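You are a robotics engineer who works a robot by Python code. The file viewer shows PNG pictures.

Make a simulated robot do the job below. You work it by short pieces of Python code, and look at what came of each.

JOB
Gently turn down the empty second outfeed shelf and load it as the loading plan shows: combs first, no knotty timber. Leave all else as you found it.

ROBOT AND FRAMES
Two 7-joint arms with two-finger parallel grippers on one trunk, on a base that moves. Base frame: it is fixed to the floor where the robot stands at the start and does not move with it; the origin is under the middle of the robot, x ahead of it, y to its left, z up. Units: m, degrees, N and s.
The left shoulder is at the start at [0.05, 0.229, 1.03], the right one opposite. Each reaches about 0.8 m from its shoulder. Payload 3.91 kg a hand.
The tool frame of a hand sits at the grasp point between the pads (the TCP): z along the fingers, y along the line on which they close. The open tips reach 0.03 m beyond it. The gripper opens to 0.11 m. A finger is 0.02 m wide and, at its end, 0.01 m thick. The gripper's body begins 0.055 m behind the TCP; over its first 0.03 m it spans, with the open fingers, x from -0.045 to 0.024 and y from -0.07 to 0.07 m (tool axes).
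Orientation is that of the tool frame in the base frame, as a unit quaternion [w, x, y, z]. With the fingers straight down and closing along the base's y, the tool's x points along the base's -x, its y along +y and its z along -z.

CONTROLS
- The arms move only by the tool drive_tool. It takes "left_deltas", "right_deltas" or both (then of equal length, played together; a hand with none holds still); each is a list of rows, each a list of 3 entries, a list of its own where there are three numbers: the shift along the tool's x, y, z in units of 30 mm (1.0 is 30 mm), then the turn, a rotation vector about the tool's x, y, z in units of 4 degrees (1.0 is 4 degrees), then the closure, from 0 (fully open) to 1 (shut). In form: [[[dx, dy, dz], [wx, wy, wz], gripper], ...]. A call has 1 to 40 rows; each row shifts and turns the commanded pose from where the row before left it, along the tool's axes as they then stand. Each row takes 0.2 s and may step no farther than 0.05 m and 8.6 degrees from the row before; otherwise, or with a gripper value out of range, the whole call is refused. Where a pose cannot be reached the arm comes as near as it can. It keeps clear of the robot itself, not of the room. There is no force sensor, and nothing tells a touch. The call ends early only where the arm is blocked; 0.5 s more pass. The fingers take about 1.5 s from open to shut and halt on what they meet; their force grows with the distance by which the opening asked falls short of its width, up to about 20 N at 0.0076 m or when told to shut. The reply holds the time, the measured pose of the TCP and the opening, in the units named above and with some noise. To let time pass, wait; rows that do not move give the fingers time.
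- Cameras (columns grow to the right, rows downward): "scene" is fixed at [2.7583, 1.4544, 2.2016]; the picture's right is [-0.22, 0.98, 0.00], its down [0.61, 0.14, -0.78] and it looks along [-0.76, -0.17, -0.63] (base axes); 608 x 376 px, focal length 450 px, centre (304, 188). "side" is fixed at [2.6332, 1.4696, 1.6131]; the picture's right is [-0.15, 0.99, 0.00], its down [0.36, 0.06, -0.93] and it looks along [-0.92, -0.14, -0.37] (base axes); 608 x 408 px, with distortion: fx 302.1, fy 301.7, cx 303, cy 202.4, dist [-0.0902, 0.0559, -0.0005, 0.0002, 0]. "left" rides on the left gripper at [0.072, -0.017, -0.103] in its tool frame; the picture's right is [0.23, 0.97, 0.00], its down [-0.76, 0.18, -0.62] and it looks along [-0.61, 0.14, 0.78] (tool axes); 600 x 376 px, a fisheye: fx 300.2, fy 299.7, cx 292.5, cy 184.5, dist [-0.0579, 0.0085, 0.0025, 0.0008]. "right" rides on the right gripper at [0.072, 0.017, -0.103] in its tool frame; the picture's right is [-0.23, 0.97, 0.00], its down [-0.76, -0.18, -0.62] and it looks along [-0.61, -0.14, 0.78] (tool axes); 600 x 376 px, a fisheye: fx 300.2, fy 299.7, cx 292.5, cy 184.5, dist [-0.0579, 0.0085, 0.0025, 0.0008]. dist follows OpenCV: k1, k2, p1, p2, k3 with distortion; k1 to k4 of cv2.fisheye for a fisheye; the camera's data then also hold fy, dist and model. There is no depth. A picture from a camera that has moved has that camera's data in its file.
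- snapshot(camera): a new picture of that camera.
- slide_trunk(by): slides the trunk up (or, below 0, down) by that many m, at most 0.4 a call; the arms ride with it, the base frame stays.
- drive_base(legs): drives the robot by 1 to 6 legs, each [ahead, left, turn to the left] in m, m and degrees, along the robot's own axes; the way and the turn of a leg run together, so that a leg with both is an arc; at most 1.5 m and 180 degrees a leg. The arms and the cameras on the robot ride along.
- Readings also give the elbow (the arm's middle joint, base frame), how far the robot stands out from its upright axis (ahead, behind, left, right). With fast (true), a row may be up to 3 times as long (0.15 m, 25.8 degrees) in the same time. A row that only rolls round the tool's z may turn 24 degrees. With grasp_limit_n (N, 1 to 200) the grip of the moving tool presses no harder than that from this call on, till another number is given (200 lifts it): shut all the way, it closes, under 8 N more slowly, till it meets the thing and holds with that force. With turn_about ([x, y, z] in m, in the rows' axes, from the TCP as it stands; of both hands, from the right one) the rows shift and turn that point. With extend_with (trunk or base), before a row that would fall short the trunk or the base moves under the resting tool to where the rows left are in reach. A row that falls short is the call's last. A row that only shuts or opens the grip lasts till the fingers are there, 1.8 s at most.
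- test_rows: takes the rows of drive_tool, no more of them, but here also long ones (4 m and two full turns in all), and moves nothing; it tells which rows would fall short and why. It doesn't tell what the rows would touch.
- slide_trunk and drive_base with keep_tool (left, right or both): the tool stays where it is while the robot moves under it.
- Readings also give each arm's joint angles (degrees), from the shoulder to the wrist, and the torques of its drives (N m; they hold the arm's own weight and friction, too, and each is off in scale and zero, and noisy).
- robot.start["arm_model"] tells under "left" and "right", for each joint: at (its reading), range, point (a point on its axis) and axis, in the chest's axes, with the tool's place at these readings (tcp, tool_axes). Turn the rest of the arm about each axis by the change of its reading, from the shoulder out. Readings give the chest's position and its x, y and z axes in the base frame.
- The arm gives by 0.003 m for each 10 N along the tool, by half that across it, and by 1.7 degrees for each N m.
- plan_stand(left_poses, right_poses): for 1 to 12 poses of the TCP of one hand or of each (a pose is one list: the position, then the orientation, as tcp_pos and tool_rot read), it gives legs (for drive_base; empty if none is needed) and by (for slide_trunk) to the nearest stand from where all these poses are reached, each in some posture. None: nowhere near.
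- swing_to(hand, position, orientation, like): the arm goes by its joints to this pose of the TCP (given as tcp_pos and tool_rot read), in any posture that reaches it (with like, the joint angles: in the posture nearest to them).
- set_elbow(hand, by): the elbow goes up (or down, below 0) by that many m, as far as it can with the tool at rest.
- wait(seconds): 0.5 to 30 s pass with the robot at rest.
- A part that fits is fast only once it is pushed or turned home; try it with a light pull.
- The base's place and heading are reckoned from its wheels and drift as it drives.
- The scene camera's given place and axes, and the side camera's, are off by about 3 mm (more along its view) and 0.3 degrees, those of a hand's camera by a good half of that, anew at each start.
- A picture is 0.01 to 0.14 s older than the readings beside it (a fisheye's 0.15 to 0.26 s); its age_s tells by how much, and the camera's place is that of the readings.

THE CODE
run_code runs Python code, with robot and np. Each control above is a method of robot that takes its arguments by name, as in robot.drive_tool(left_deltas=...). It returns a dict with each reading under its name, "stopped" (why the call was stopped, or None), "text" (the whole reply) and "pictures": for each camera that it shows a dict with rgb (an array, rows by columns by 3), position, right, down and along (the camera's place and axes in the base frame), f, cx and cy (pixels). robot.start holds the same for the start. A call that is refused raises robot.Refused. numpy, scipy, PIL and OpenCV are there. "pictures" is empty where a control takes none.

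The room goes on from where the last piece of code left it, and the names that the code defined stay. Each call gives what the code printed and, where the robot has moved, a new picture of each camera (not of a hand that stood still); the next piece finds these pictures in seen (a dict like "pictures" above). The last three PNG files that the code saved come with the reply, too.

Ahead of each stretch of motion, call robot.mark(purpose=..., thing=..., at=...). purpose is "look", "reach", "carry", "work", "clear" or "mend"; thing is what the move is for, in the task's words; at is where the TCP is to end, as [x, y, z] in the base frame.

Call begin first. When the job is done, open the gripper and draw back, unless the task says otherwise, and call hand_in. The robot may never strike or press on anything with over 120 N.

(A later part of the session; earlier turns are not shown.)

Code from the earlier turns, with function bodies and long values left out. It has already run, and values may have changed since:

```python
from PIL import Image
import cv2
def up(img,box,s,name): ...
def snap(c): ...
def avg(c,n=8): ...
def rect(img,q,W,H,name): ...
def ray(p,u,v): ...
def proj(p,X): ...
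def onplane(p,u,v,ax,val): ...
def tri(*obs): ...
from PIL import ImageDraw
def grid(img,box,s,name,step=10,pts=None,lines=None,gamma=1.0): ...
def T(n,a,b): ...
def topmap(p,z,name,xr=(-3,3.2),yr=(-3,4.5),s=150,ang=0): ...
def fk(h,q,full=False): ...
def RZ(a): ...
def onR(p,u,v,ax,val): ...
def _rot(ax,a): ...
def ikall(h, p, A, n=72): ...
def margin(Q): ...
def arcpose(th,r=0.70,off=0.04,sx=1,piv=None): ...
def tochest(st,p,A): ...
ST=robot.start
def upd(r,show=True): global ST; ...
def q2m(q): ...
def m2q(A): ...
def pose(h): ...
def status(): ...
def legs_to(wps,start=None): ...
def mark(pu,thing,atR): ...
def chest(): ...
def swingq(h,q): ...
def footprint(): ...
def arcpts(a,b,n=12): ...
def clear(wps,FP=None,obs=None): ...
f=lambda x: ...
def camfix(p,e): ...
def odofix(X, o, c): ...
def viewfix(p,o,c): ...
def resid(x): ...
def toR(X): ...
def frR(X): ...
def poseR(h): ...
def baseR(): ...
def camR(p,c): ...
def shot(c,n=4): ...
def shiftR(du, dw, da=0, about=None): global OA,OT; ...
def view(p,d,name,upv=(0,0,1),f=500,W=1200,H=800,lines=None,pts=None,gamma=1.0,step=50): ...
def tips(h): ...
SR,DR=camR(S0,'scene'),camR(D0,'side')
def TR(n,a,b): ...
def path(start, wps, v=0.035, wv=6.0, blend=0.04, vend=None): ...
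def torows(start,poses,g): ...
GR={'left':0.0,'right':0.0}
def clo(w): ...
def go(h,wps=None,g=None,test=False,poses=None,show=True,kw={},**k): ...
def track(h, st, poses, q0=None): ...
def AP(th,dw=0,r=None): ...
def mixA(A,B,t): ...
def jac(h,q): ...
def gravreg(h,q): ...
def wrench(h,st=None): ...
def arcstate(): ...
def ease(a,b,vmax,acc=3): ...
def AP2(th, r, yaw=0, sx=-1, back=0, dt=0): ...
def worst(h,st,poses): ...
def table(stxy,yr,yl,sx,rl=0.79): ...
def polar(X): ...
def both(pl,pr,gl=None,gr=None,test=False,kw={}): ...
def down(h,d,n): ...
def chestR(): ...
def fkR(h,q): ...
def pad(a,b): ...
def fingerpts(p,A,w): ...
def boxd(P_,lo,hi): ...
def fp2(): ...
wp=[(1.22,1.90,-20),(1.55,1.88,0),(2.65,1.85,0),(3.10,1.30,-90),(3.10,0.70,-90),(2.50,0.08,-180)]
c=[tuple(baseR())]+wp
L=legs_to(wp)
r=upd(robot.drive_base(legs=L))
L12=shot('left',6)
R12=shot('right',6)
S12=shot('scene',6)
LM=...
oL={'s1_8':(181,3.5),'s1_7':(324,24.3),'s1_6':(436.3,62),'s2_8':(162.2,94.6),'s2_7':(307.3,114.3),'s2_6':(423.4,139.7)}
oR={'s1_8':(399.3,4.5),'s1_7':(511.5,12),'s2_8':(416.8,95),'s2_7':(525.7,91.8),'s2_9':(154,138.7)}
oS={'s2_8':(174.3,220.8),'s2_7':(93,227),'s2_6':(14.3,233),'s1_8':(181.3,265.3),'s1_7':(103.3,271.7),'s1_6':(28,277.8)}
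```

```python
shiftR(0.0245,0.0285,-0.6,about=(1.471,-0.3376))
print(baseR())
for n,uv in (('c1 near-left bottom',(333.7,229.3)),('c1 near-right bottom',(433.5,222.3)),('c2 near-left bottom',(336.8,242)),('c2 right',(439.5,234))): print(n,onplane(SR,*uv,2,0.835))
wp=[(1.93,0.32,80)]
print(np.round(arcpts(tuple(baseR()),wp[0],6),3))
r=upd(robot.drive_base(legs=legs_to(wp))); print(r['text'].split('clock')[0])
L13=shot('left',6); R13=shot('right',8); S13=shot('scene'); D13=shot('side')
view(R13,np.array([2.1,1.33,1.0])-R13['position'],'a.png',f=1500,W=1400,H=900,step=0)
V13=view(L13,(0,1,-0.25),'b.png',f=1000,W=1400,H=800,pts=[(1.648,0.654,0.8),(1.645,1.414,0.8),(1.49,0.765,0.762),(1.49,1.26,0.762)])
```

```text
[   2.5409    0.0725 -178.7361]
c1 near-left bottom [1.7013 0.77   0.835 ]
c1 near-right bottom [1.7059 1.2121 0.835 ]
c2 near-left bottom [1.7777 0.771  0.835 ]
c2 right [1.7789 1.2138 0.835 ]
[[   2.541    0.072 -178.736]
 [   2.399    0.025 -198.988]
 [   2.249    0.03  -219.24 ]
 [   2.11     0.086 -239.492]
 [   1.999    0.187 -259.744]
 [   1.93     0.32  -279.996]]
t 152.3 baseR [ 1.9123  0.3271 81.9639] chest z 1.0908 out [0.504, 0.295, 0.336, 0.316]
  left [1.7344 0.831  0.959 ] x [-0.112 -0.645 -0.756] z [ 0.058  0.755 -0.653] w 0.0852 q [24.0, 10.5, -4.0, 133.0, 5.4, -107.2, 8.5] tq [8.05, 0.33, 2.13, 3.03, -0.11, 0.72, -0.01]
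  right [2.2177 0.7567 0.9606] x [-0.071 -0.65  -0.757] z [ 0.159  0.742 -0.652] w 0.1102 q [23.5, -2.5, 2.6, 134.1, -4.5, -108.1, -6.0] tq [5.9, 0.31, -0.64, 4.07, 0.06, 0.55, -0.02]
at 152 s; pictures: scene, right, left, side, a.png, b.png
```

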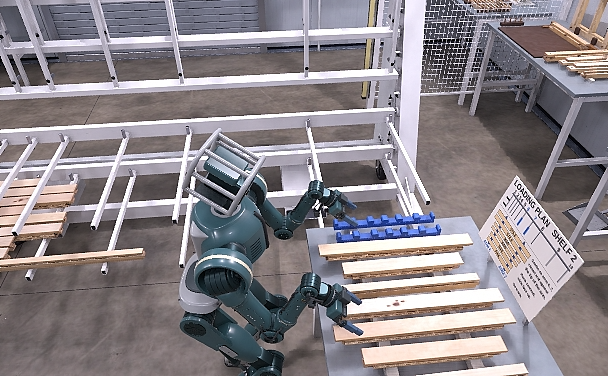

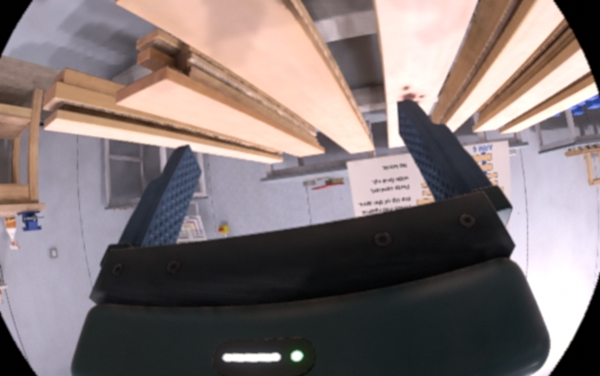

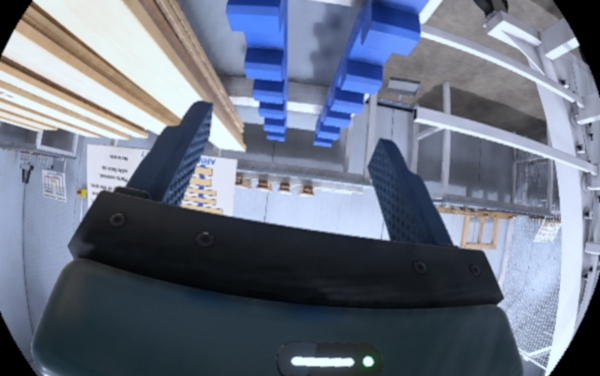

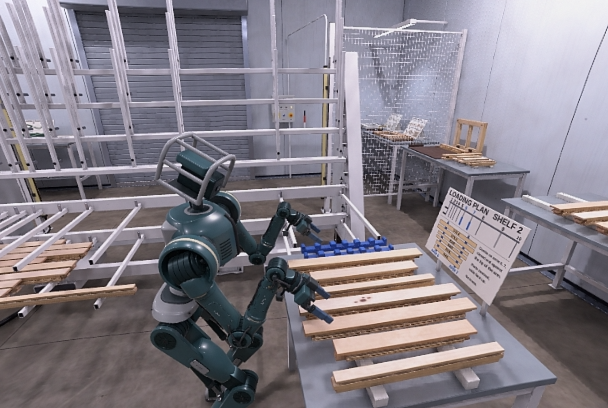

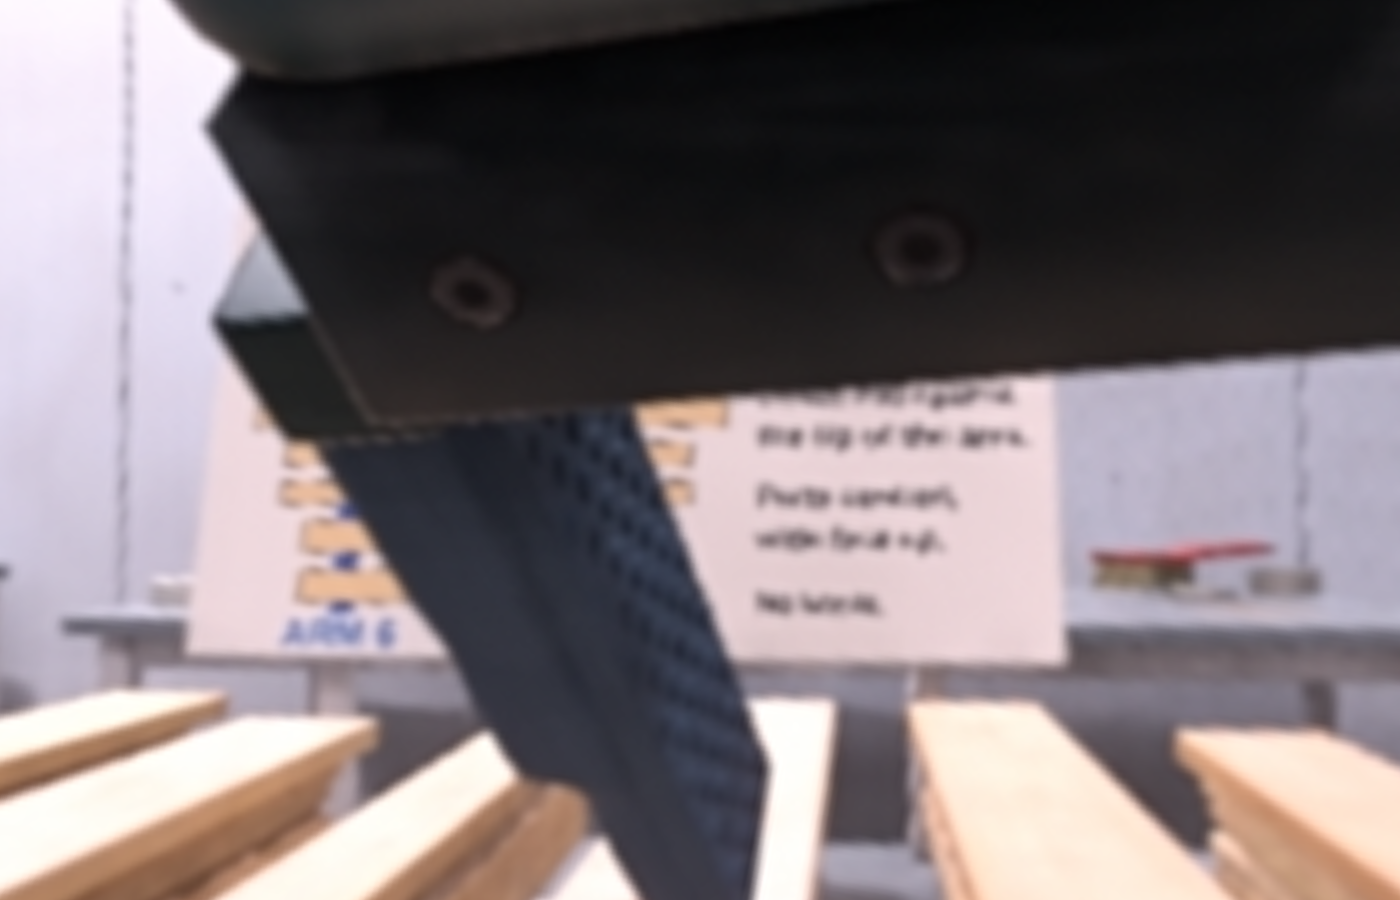

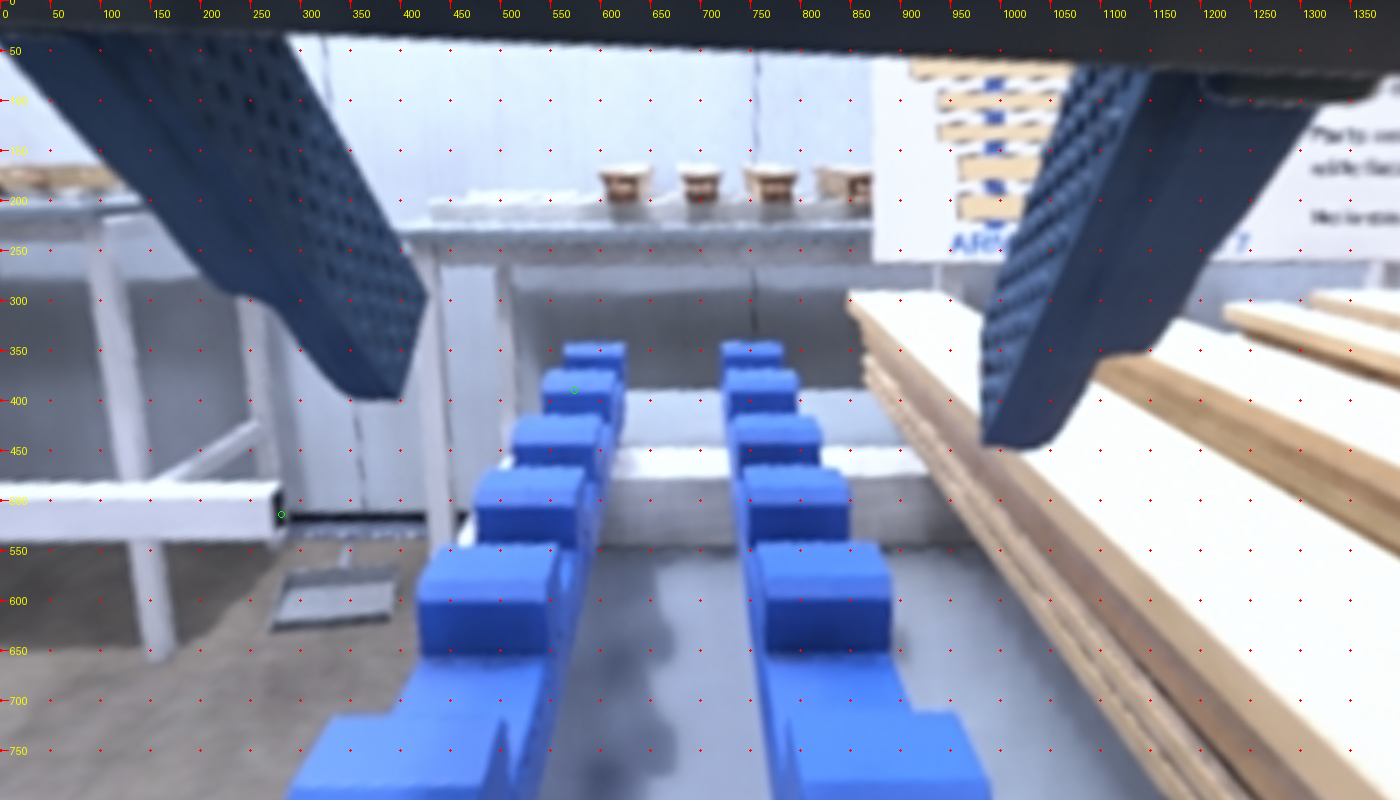

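```python
def top(p,z,name,ur,wr,s=3000,lines=None,step=0.02,gamma=1.0,pts=None):
    us=np.arange(ur[0],ur[1],1/s); ws=np.arange(wr[0],wr[1],1/s)
    Wm,Um=np.meshgrid(ws,us); X=np.stack([Um.ravel(),Wm.ravel(),np.full(Um.size,z)],1)
    uv=proj(p,X); dd=X-p['position']; dd/=np.linalg.norm(dd,axis=1)[:,None]; uv[dd@p['along']<0.2]=-100
    o=cv2.remap(p['rgb'],uv[:,0].reshape(Um.shape).astype(np.float32),uv[:,1].reshape(Um.shape).astype(np.float32),cv2.INTER_CUBIC)
    if name is None: return o,us,ws
    im=Image.fromarray((255*(o/255.)**gamma).astype(np.uint8)); d=ImageDraw.Draw(im)
    f=lambda u,w:((w-wr[0])*s,(u-ur[0])*s)
    for u in np.arange(np.ceil(ur[0]/step)*step,ur[1],step):
        d.text((2,f(u,0)[1]-5),'%.2f'%u,fill=(255,0,0))
        for w in np.arange(np.ceil(wr[0]/step)*step,wr[1],step):
            a,b=f(u,w); d.ellipse([a-1,b-1,a+1,b+1],fill=(255,0,0))
    for w in np.arange(np.ceil(wr[0]/step)*step,wr[1],step): d.text((f(0,w)[0]-10,2),'%.2f'%w,fill=(255,0,0))
    for L_ in (lines or []): d.line([f(*q[:2]) for q in L_],fill=(0,255,0))
    for q in (pts or []):
        a,b=f(*q[:2]); d.ellipse([a-3,b-3,a+3,b+3],outline=(0,255,0))
    im.save(name); return o,us,ws
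print(L13['position'])
top(L13,0.8735,'a.png',(1.62,1.92),(0.80,1.36),s=2700);
grid(S13['rgb'],(295,170,480,345),7,'b.png',pts=proj(S13,np.vstack([tips('left'),tips('right')])))
view(R13,(0.7,0.5,-0.25),'c.png',f=1100,W=1400,H=800,step=0);
```

```text
[1.7369 0.704  0.9703]
at 152 s; pictures: a.png, b.png, c.png
```

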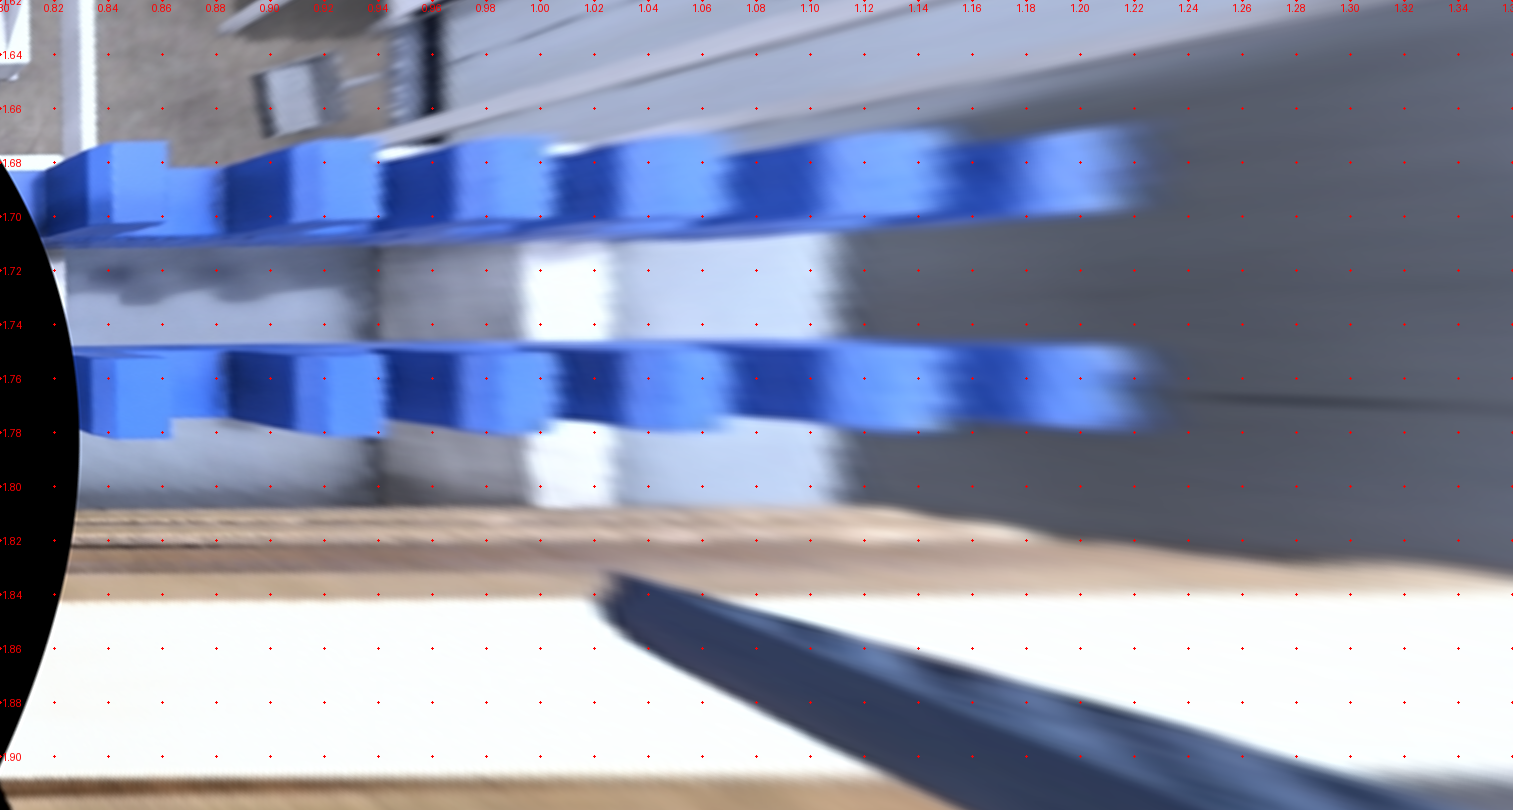

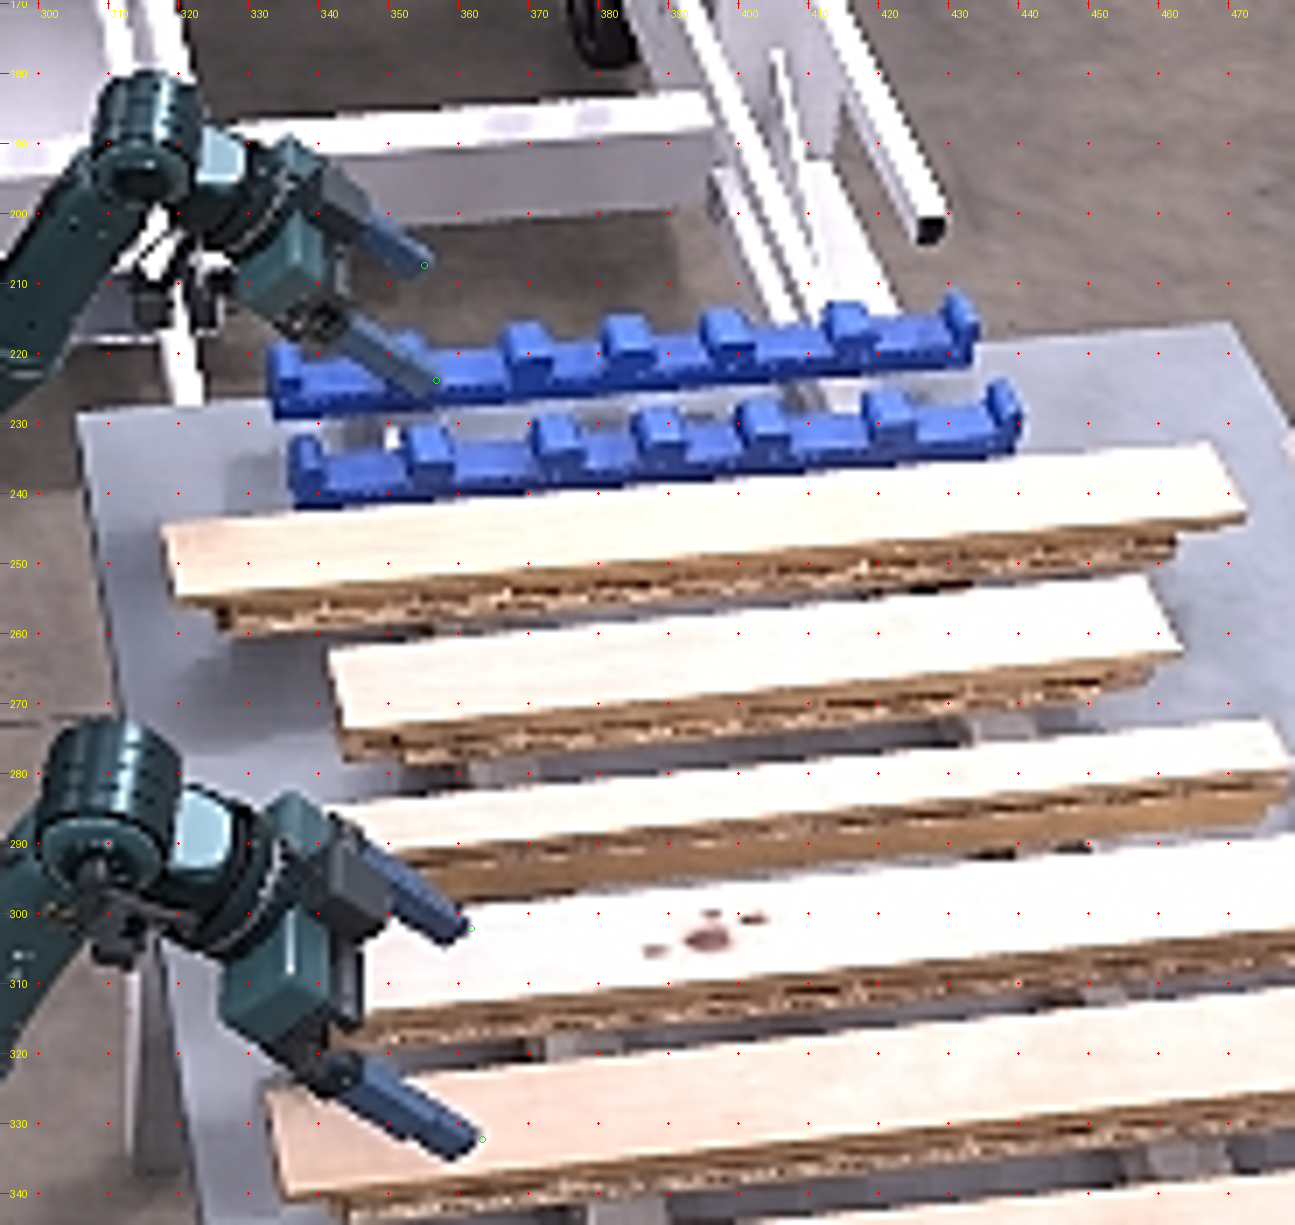

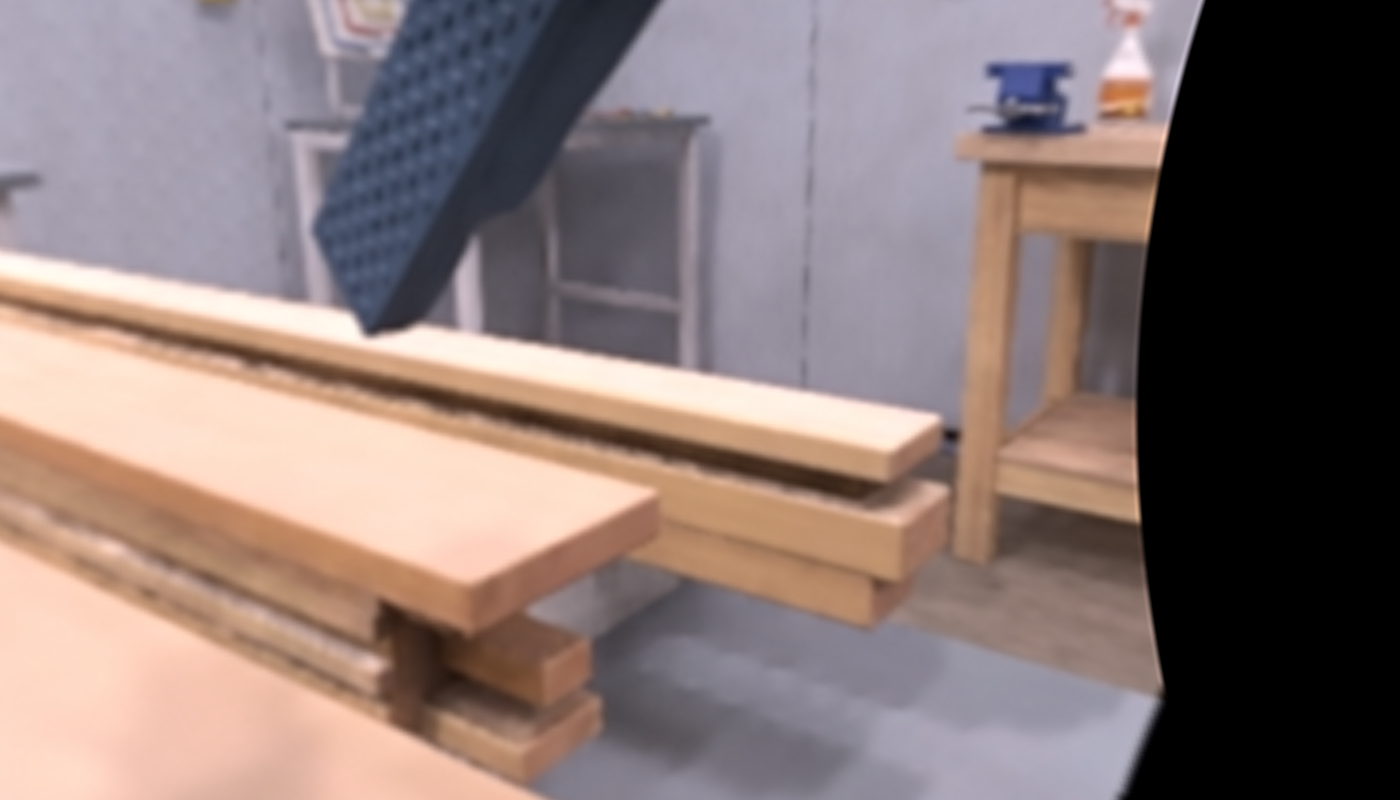

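```python
shiftR(0,0,-0.8,about=poseR('left')[0]); L13=shot('left',3)
def ori(az,lean):
    # fingers down, leaning toward azimuth az (deg in the room); the camera on the near side
    a=np.radians(az); l=np.radians(lean); d=np.array([np.cos(a),np.sin(a),0]); z=np.sin(l)*d+np.array([0,0,-np.cos(l)]); x_=-np.cos(l)*d+np.array([0,0,-np.sin(l)])
    return np.stack([x_,np.cross(z,x_),z],1)
def edges(p,z,ur,wr,along,feat,lo_hi=None,s=4000):
    o,us,ws=top(p,z,None,ur,wr,s); f=feat(o.astype(float))
    prof=f.mean(1) if along=='w' else f.mean(0); ax=us if along=='w' else ws
    return ax,prof
blue=lambda o:o[...,2]-o[...,0]
def span(ax,prof,c,frac=0.5):
    i=np.argmin(abs(ax-c)); hi=np.median(prof[max(0,i-8):i+8]); out=[]
    for sg in (-1,1):
        seg=prof[i::sg]; a=ax[i::sg]; lo=seg.min(); th=lo+frac*(hi-lo); k=np.argmax(seg<th); out.append(a[k-1]+(a[k]-a[k-1])*(seg[k-1]-th)/(seg[k-1]-seg[k]))
    return out
top(L13,0.8735,'a.png',(1.64,1.82),(0.80,1.26),s=3300,lines=[[(1.688+d,0.8),(1.688+d,1.26)] for d in (-0.015,0.015)]);
A=ori(90,25); g=np.array([1.688,0.994,0.860]); s=poseR('left')
ps=path(s,[(g+[0,-0.03,0.085],A),(g+[0,-0.012,0.04],A),(g,A,0.6)],v=0.035)
go('left',poses=ps,test=True);
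```

```text
11 rows: every row is in reach
at 152 s; pictures: scene, side, a.png
```

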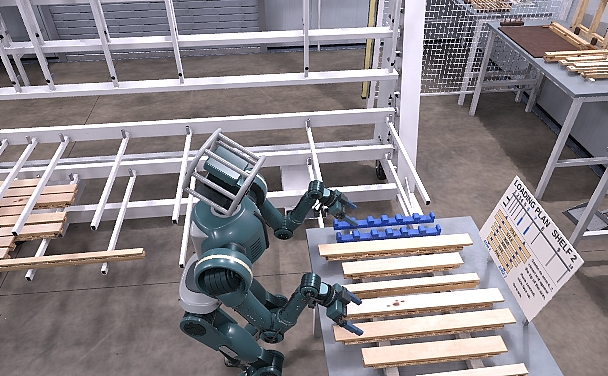

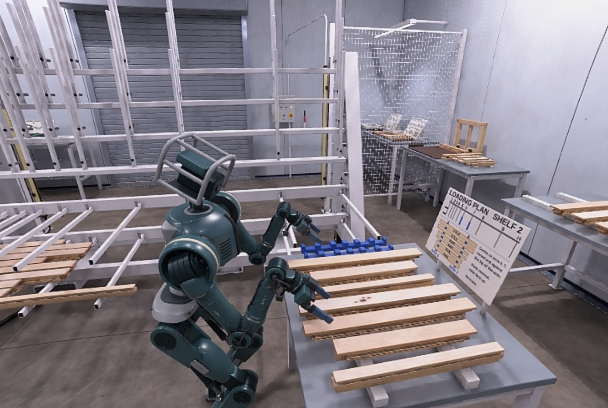

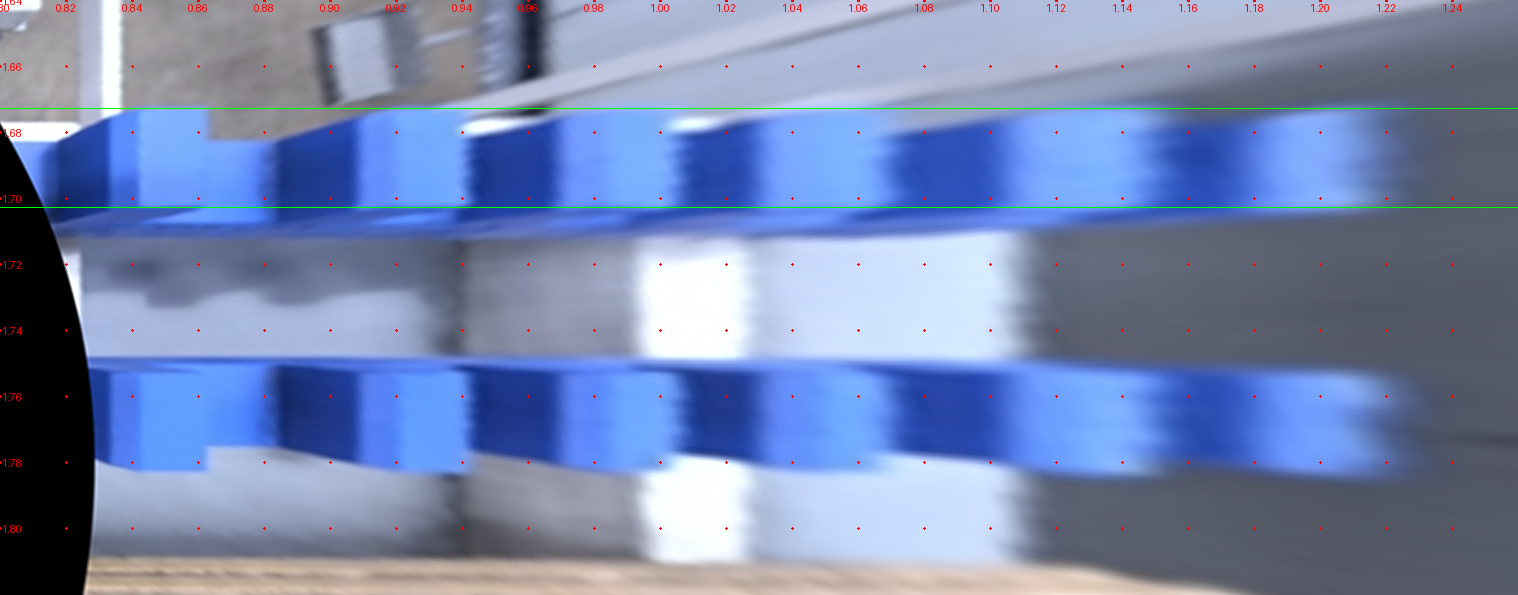

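```python
mark('reach','comb',g)
r=go('left',poses=ps,g=clo(0.054))
L14=shot('left',4)
top(L14,0.8735,'a.png',(1.60,1.82),(0.90,1.30),s=3600,lines=[[(1.688+d,0.8),(1.688+d,1.3)] for d in (-0.015,0.015)]);
```

```text
t 155.1 baseR [ 1.9052  0.3249 81.1639] chest z 1.0908 out [0.654, 0.295, 0.369, 0.316]
  left [1.6893 0.9947 0.8583] x [-0.003 -0.906 -0.423] z [ 0.002  0.423 -0.906] w 0.0539 q [45.6, 11.3, -1.3, 75.5, 7.6, -96.3, 5.8] tq [13.2, 1.54, 1.78, 5.21, 0.0, 0.38, 0.07]
  right [2.2165 0.7505 0.9604] x [-0.08  -0.649 -0.757] z [ 0.169  0.739 -0.652] w 0.1102 q [23.5, -2.5, 2.6, 134.1, -4.5, -108.0, -6.0] tq [6.18, -0.1, -0.38, 3.85, 0.09, 0.56, -0.03]
  miss [ 0.0013  0.0007 -0.0017] ang [ 0.   -0.01 -0.2 ]
at 155 s; pictures: scene, left, side, a.png
```

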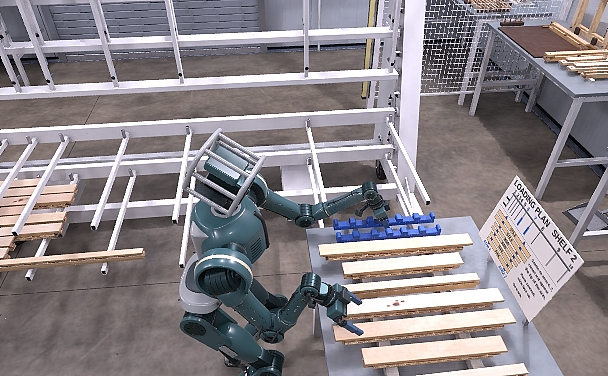

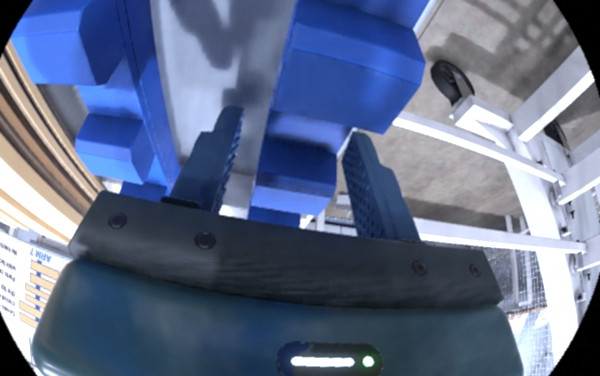

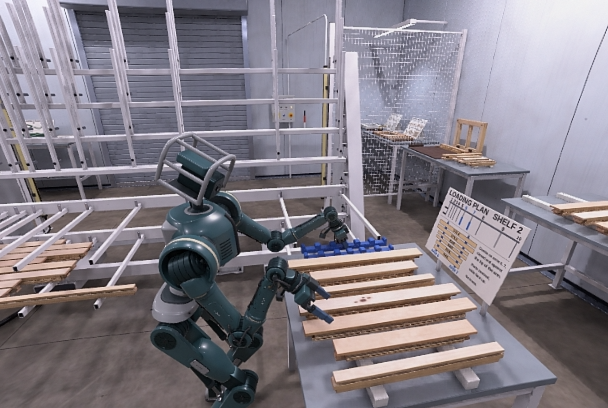

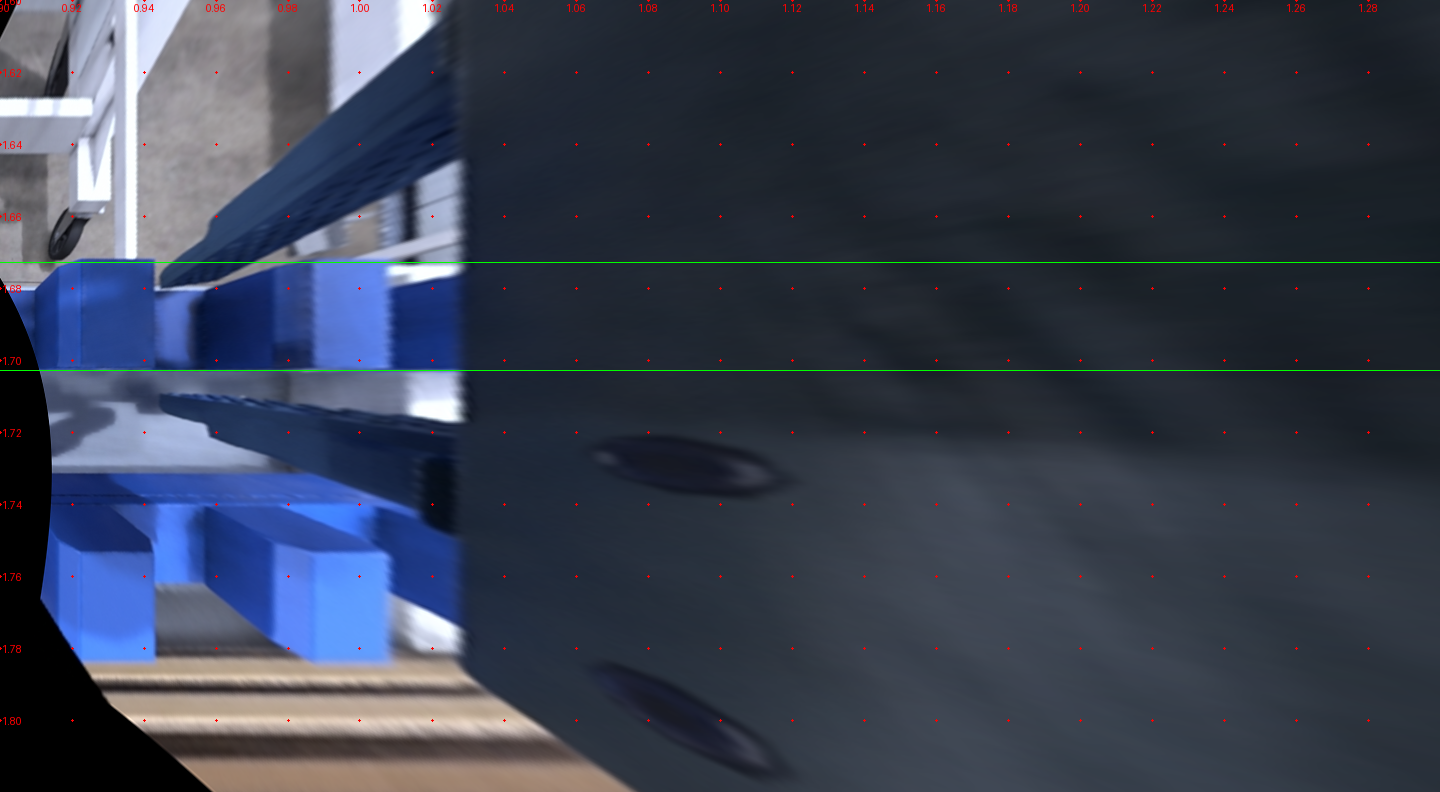

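```python
def grip(h,c,**kw):
    r=robot.drive_tool(**{h+'_deltas':[[[0,0,0],[0,0,0],c]]},**kw); GR[h]=c; upd(r,False); print('  grip',ST[h+'_grip_width']); return r
def meanpose(h,n=8):
    Ls=[camR(snap(h),h) for i in range(n)]
    C=np.mean([np.stack([l['right'],l['down'],l['along']],1) for l in Ls],0); pc=np.mean([l['position'] for l in Ls],0); return pc,C
def ridealong(stand,p,A):
    # where a pose wanted at a later stand lies now
    b=baseR(); R=RZ(b[2]-stand[2]); return np.array([b[0],b[1],0])+R@(np.array(p)-[stand[0],stand[1],0]),R@A
W6,W7,UT,ZT=-0.653,-0.309,1.495,0.777
grip('left',1.0); pick1=poseR('left'); L15=shot('left',3); print(pick1[0])
stand6=(1.92,-0.22,150)
insp=(np.array([1.31,W6-0.055,0.945]),ori(180,25))
pn,An=ridealong(stand6,*insp); print(pn,An[:,2])
s=poseR('left'); ps=path(s,[(s[0]+[0,0,0.05],s[1],0.7),(s[0]+[-0.04,-0.02,0.085],s[1]),(pn,An)],v=0.04)
mark('carry','comb',[1.28,W6,0.79])
t=go('left',poses=ps,test=True)
```

```text
grip 0.0302
[1.6894 0.9946 0.8584]
[1.2298 0.7176 0.945 ] [-0.1526  0.3941 -0.9063]
19 rows: every row is in reach
at 156 s; pictures: scene, left, side
```

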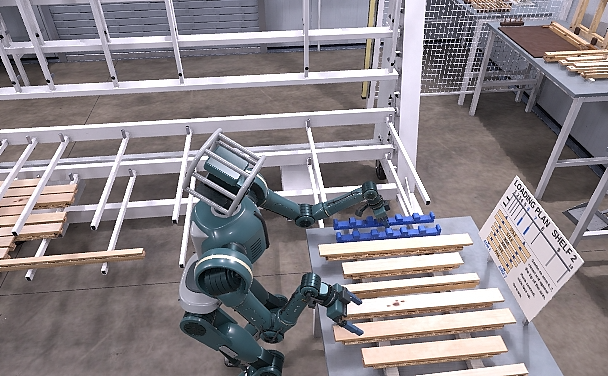

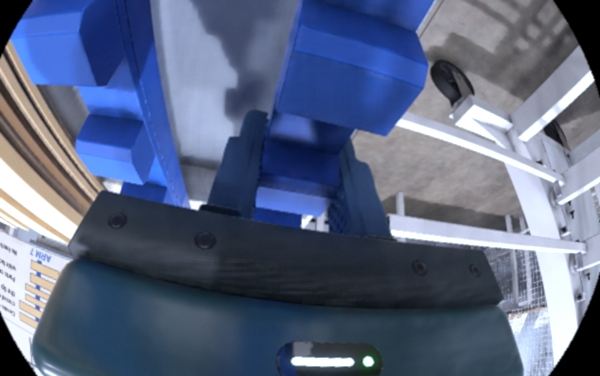

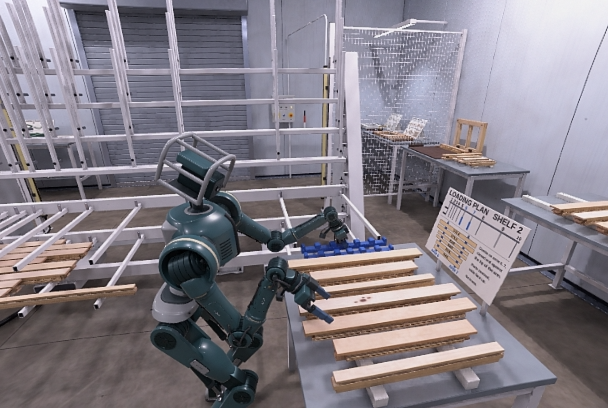

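```python
r=go('left',poses=ps)
def drive(wp,show=True):
    r=upd(robot.drive_base(legs=legs_to(wp)),show); t=r['text'].split('clock')[0]
    if t.strip(): print(t)
    return r
wp=[(1.95,0.03,113),stand6]
c=[tuple(baseR())]+wp; print(np.round([q for a,b in zip(c[:-1],c[1:]) for q in arcpts(a,b,4)],3))
drive(wp)
L16=shot('left',8); R16=shot('right',6)
top(L16,ZT,'a.png',(0.70,1.45),(-1.0,-0.2),s=1700,step=0.05,lines=[[(0.7,w+d),(1.495,w+d)] for w in (W6,W7) for d in (-0.01,0.01)]);
grid(R16['rgb'],(0,0,600,250),2.6,'b.png',step=20,pts=proj(R16,[(UT,0.058,0.762),(UT,0.764,0.762),(UT,1.259,0.762),(1.566,0.764,0.534),(1.648,0.654,0.8)]))
```

```text
t 160.4 baseR [ 1.9052  0.3249 81.1639] chest z 1.091 out [0.499, 0.295, 0.771, 0.316]
  left [1.2303 0.7163 0.9462] x [ 0.326 -0.845 -0.423] z [-0.159  0.392 -0.906] w 0.0302 q [-6.6, 59.0, 59.8, 83.3, 47.4, -103.3, -10.9] tq [3.71, 15.95, 5.1, 3.84, 0.16, 0.52, 0.06]
  right [2.2164 0.7506 0.9604] x [-0.08  -0.649 -0.756] z [ 0.172  0.738 -0.652] w 0.1102 q [23.4, -2.5, 2.6, 134.1, -4.5, -108.0, -6.0] tq [6.22, 0.18, -0.24, 3.36, 0.01, 0.57, 0.03]
  miss [ 0.0005 -0.0013  0.0012] ang [-0.13  0.37  0.12] 
[[  1.905   0.325  81.164]
 [  1.902   0.224  91.777]
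 [  1.917   0.125 102.391]
 [  1.95    0.03  113.004]
 [  1.95    0.03  113.   ]
 [  1.922  -0.051 125.333]
 [  1.912  -0.135 137.667]
 [  1.92   -0.22  150.   ]]
t 164.6 baseR [  1.9074  -0.2206 147.7639] chest z 1.0907 out [0.499, 0.295, 0.771, 0.316]
  left [ 1.2836 -0.6855  0.946 ] x [ 0.905 -0.03  -0.423] z [-0.423  0.008 -0.906] w 0.0302 q [-6.6, 59.0, 59.7, 83.3, 47.4, -103.3, -10.8] tq [3.73, 15.46, 4.75, 3.6, 0.2, 0.57, -0.03]
  right [1.6392 0.2347 0.9594] x [ 0.566 -0.328 -0.756] z [-0.612  0.447 -0.652] w 0.1102 q [23.4, -2.5, 2.6, 134.1, -4.5, -108.0, -6.0] tq [5.72, -0.58, -0.37, 3.58, 0.04, 0.54, -0.04]
at 165 s; pictures: scene, right, left, side, a.png, b.png
```

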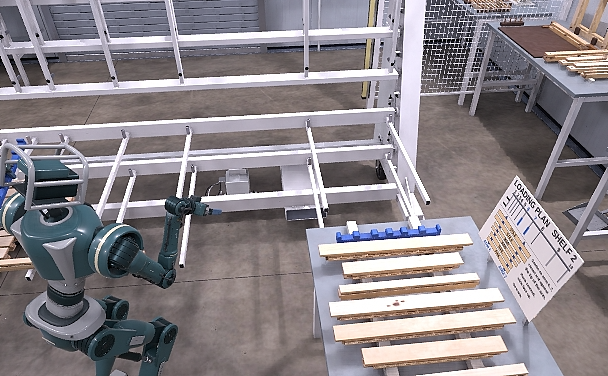

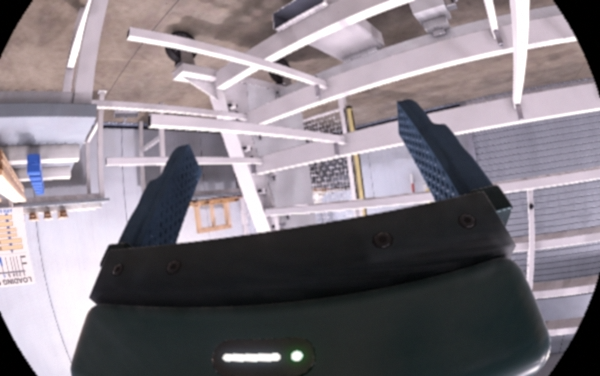

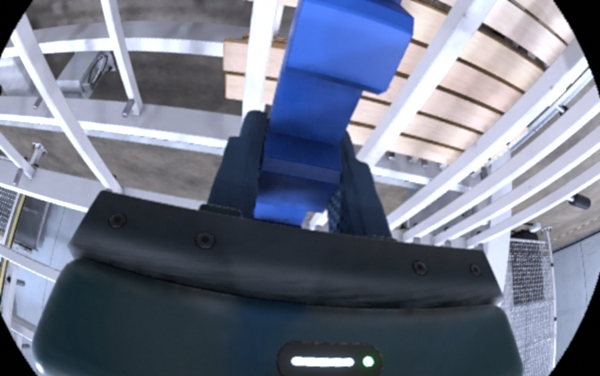

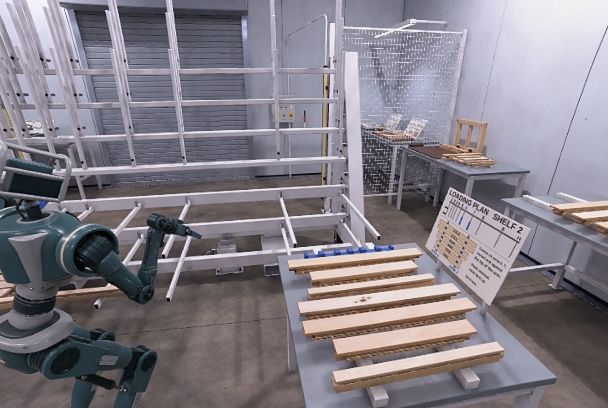

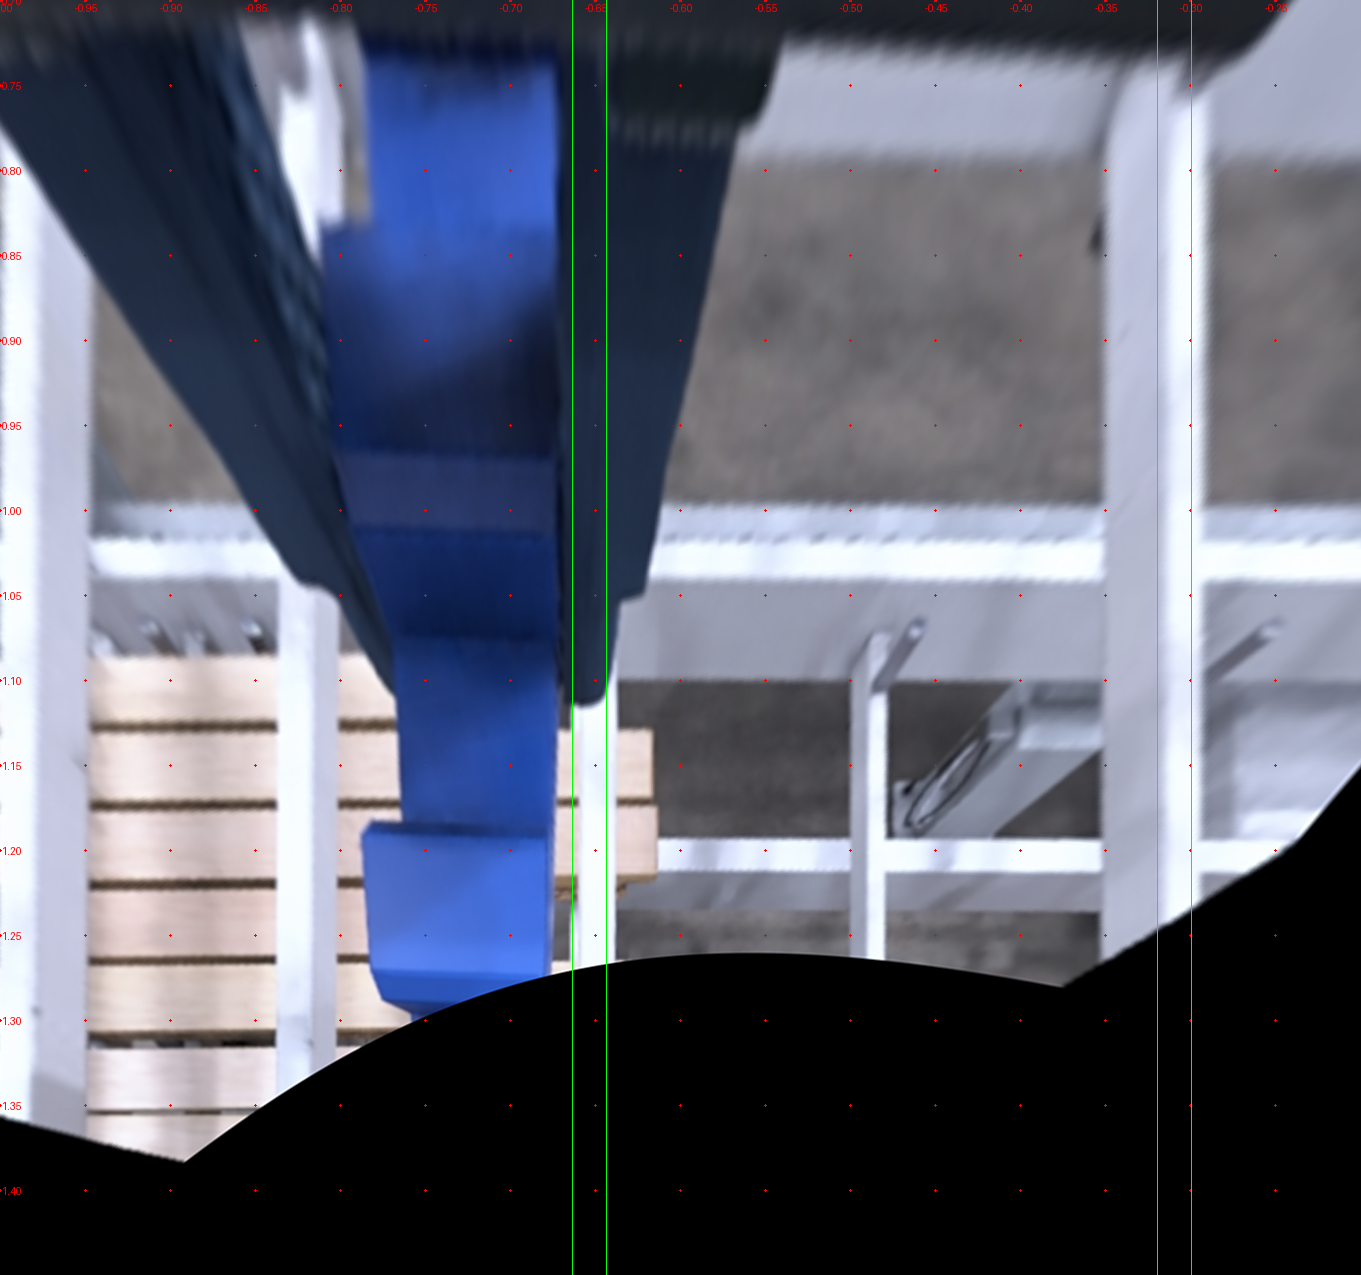

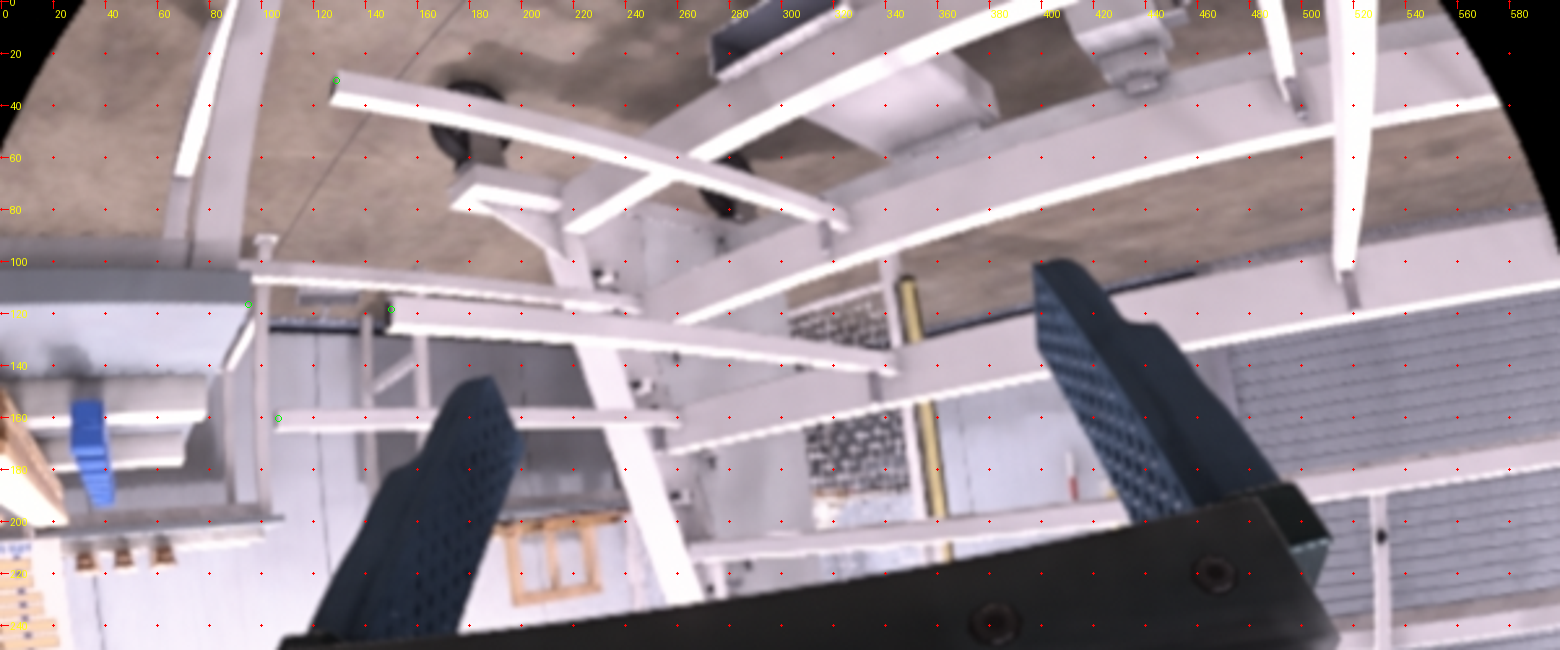

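```python
from scipy.ndimage import gaussian_filter1d, map_coordinates
def sample(p,X):
    uv=proj(p,X.reshape(-1,3)); im=p['rgb'].astype(float)
    return np.stack([map_coordinates(im[...,c],[uv[:,1],uv[:,0]],order=1,mode='nearest') for c in range(3)],-1).reshape(X.shape[:-1]+(3,))
def edge(p,z,ax,ts,c,half=0.006,sg=0,feat=None,slope=0,t0=0,sm=0.0005,wid=0.003):
    # an edge that runs along axis ax (0:u,1:w) near lateral place c; returns (t, lateral, strength)
    out=[]; d=np.arange(-half,half,0.0001)
    for t in ts:
        X=np.zeros((7,len(d),3)); X[...,ax]=(t+np.linspace(-wid,wid,7))[:,None]; X[...,1-ax]=c+slope*(t-t0)+d[None]; X[...,2]=z
        v=sample(p,X).mean(0); f=v if feat is None else feat(v)[:,None]
        g_=gaussian_filter1d(f,sm/0.0001,axis=0,order=1); m=np.linalg.norm(g_,axis=1) if sg==0 else sg*g_.mean(1)
        k=m.argmax(); out.append((t,c+slope*(t-t0)+d[k],m[k]))
    return np.array(out)
def fitline(E,t0):
    k=np.ones(len(E),bool)
    for i in range(4):
        co=np.polyfit(E[k,0]-t0,E[k,1],1); res_=E[:,1]-np.polyval(co,E[:,0]-t0); k=abs(res_)<max(2.2*np.std(res_[k]),0.00015)
    return round(float(co[1]),5),round(float(np.degrees(np.arctan(co[0]))),3),round(float(np.std(res_[k]))*1000,2),int(k.sum()),len(E)
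print(L16['position'])
print('arm6 +',fitline(edge(L16,ZT,0,np.arange(1.12,1.26,0.007),-0.639),1.28))
print('arm6 -',fitline(edge(L16,ZT,0,np.arange(1.12,1.26,0.007),-0.659,half=0.004),1.28))
print('arm7 far',fitline(edge(L16,ZT,0,np.r_[np.arange(0.81,0.99,0.01),np.arange(1.05,1.18,0.01)],-0.293,half=0.008,sg=-1,sm=0.001),1.28))
print('arm7 near bottom',fitline(edge(L16,ZT-0.03,0,np.r_[np.arange(0.74,0.93,0.01),np.arange(1.07,1.16,0.01)],-0.311,half=0.01,sg=1,sm=0.001),1.28))
print('arm5 far',fitline(edge(L16,ZT,0,np.arange(1.09,1.33,0.007),-0.837,half=0.005),1.28))
print('beam1 top edge',fitline(edge(L16,0.62,1,np.arange(-0.55,-0.2,0.01),0.79,half=0.03,sg=-1,sm=0.002),-0.4))
p,A=poseR('left'); zc=p[2]+0.016
top(L16,zc,'a.png',(1.19,1.39),(-0.73,-0.64),s=7000,step=0.01,gamma=0.6);
```

```text
[ 1.3928 -0.6717  1.0098]
arm6 + (-0.63864, -0.358, 0.29, 20, 20)
arm6 - (-0.65901, 0.348, 1.37, 20, 20)
arm7 far (-0.29493, -0.527, 0.23, 31, 31)
arm7 near bottom (-0.31221, -0.43, 0.17, 23, 29)
arm5 far (-0.8378, -0.176, 0.08, 28, 35)
beam1 top edge (0.80284, 0.23, 0.52, 34, 35)
at 165 s; pictures: a.png
```

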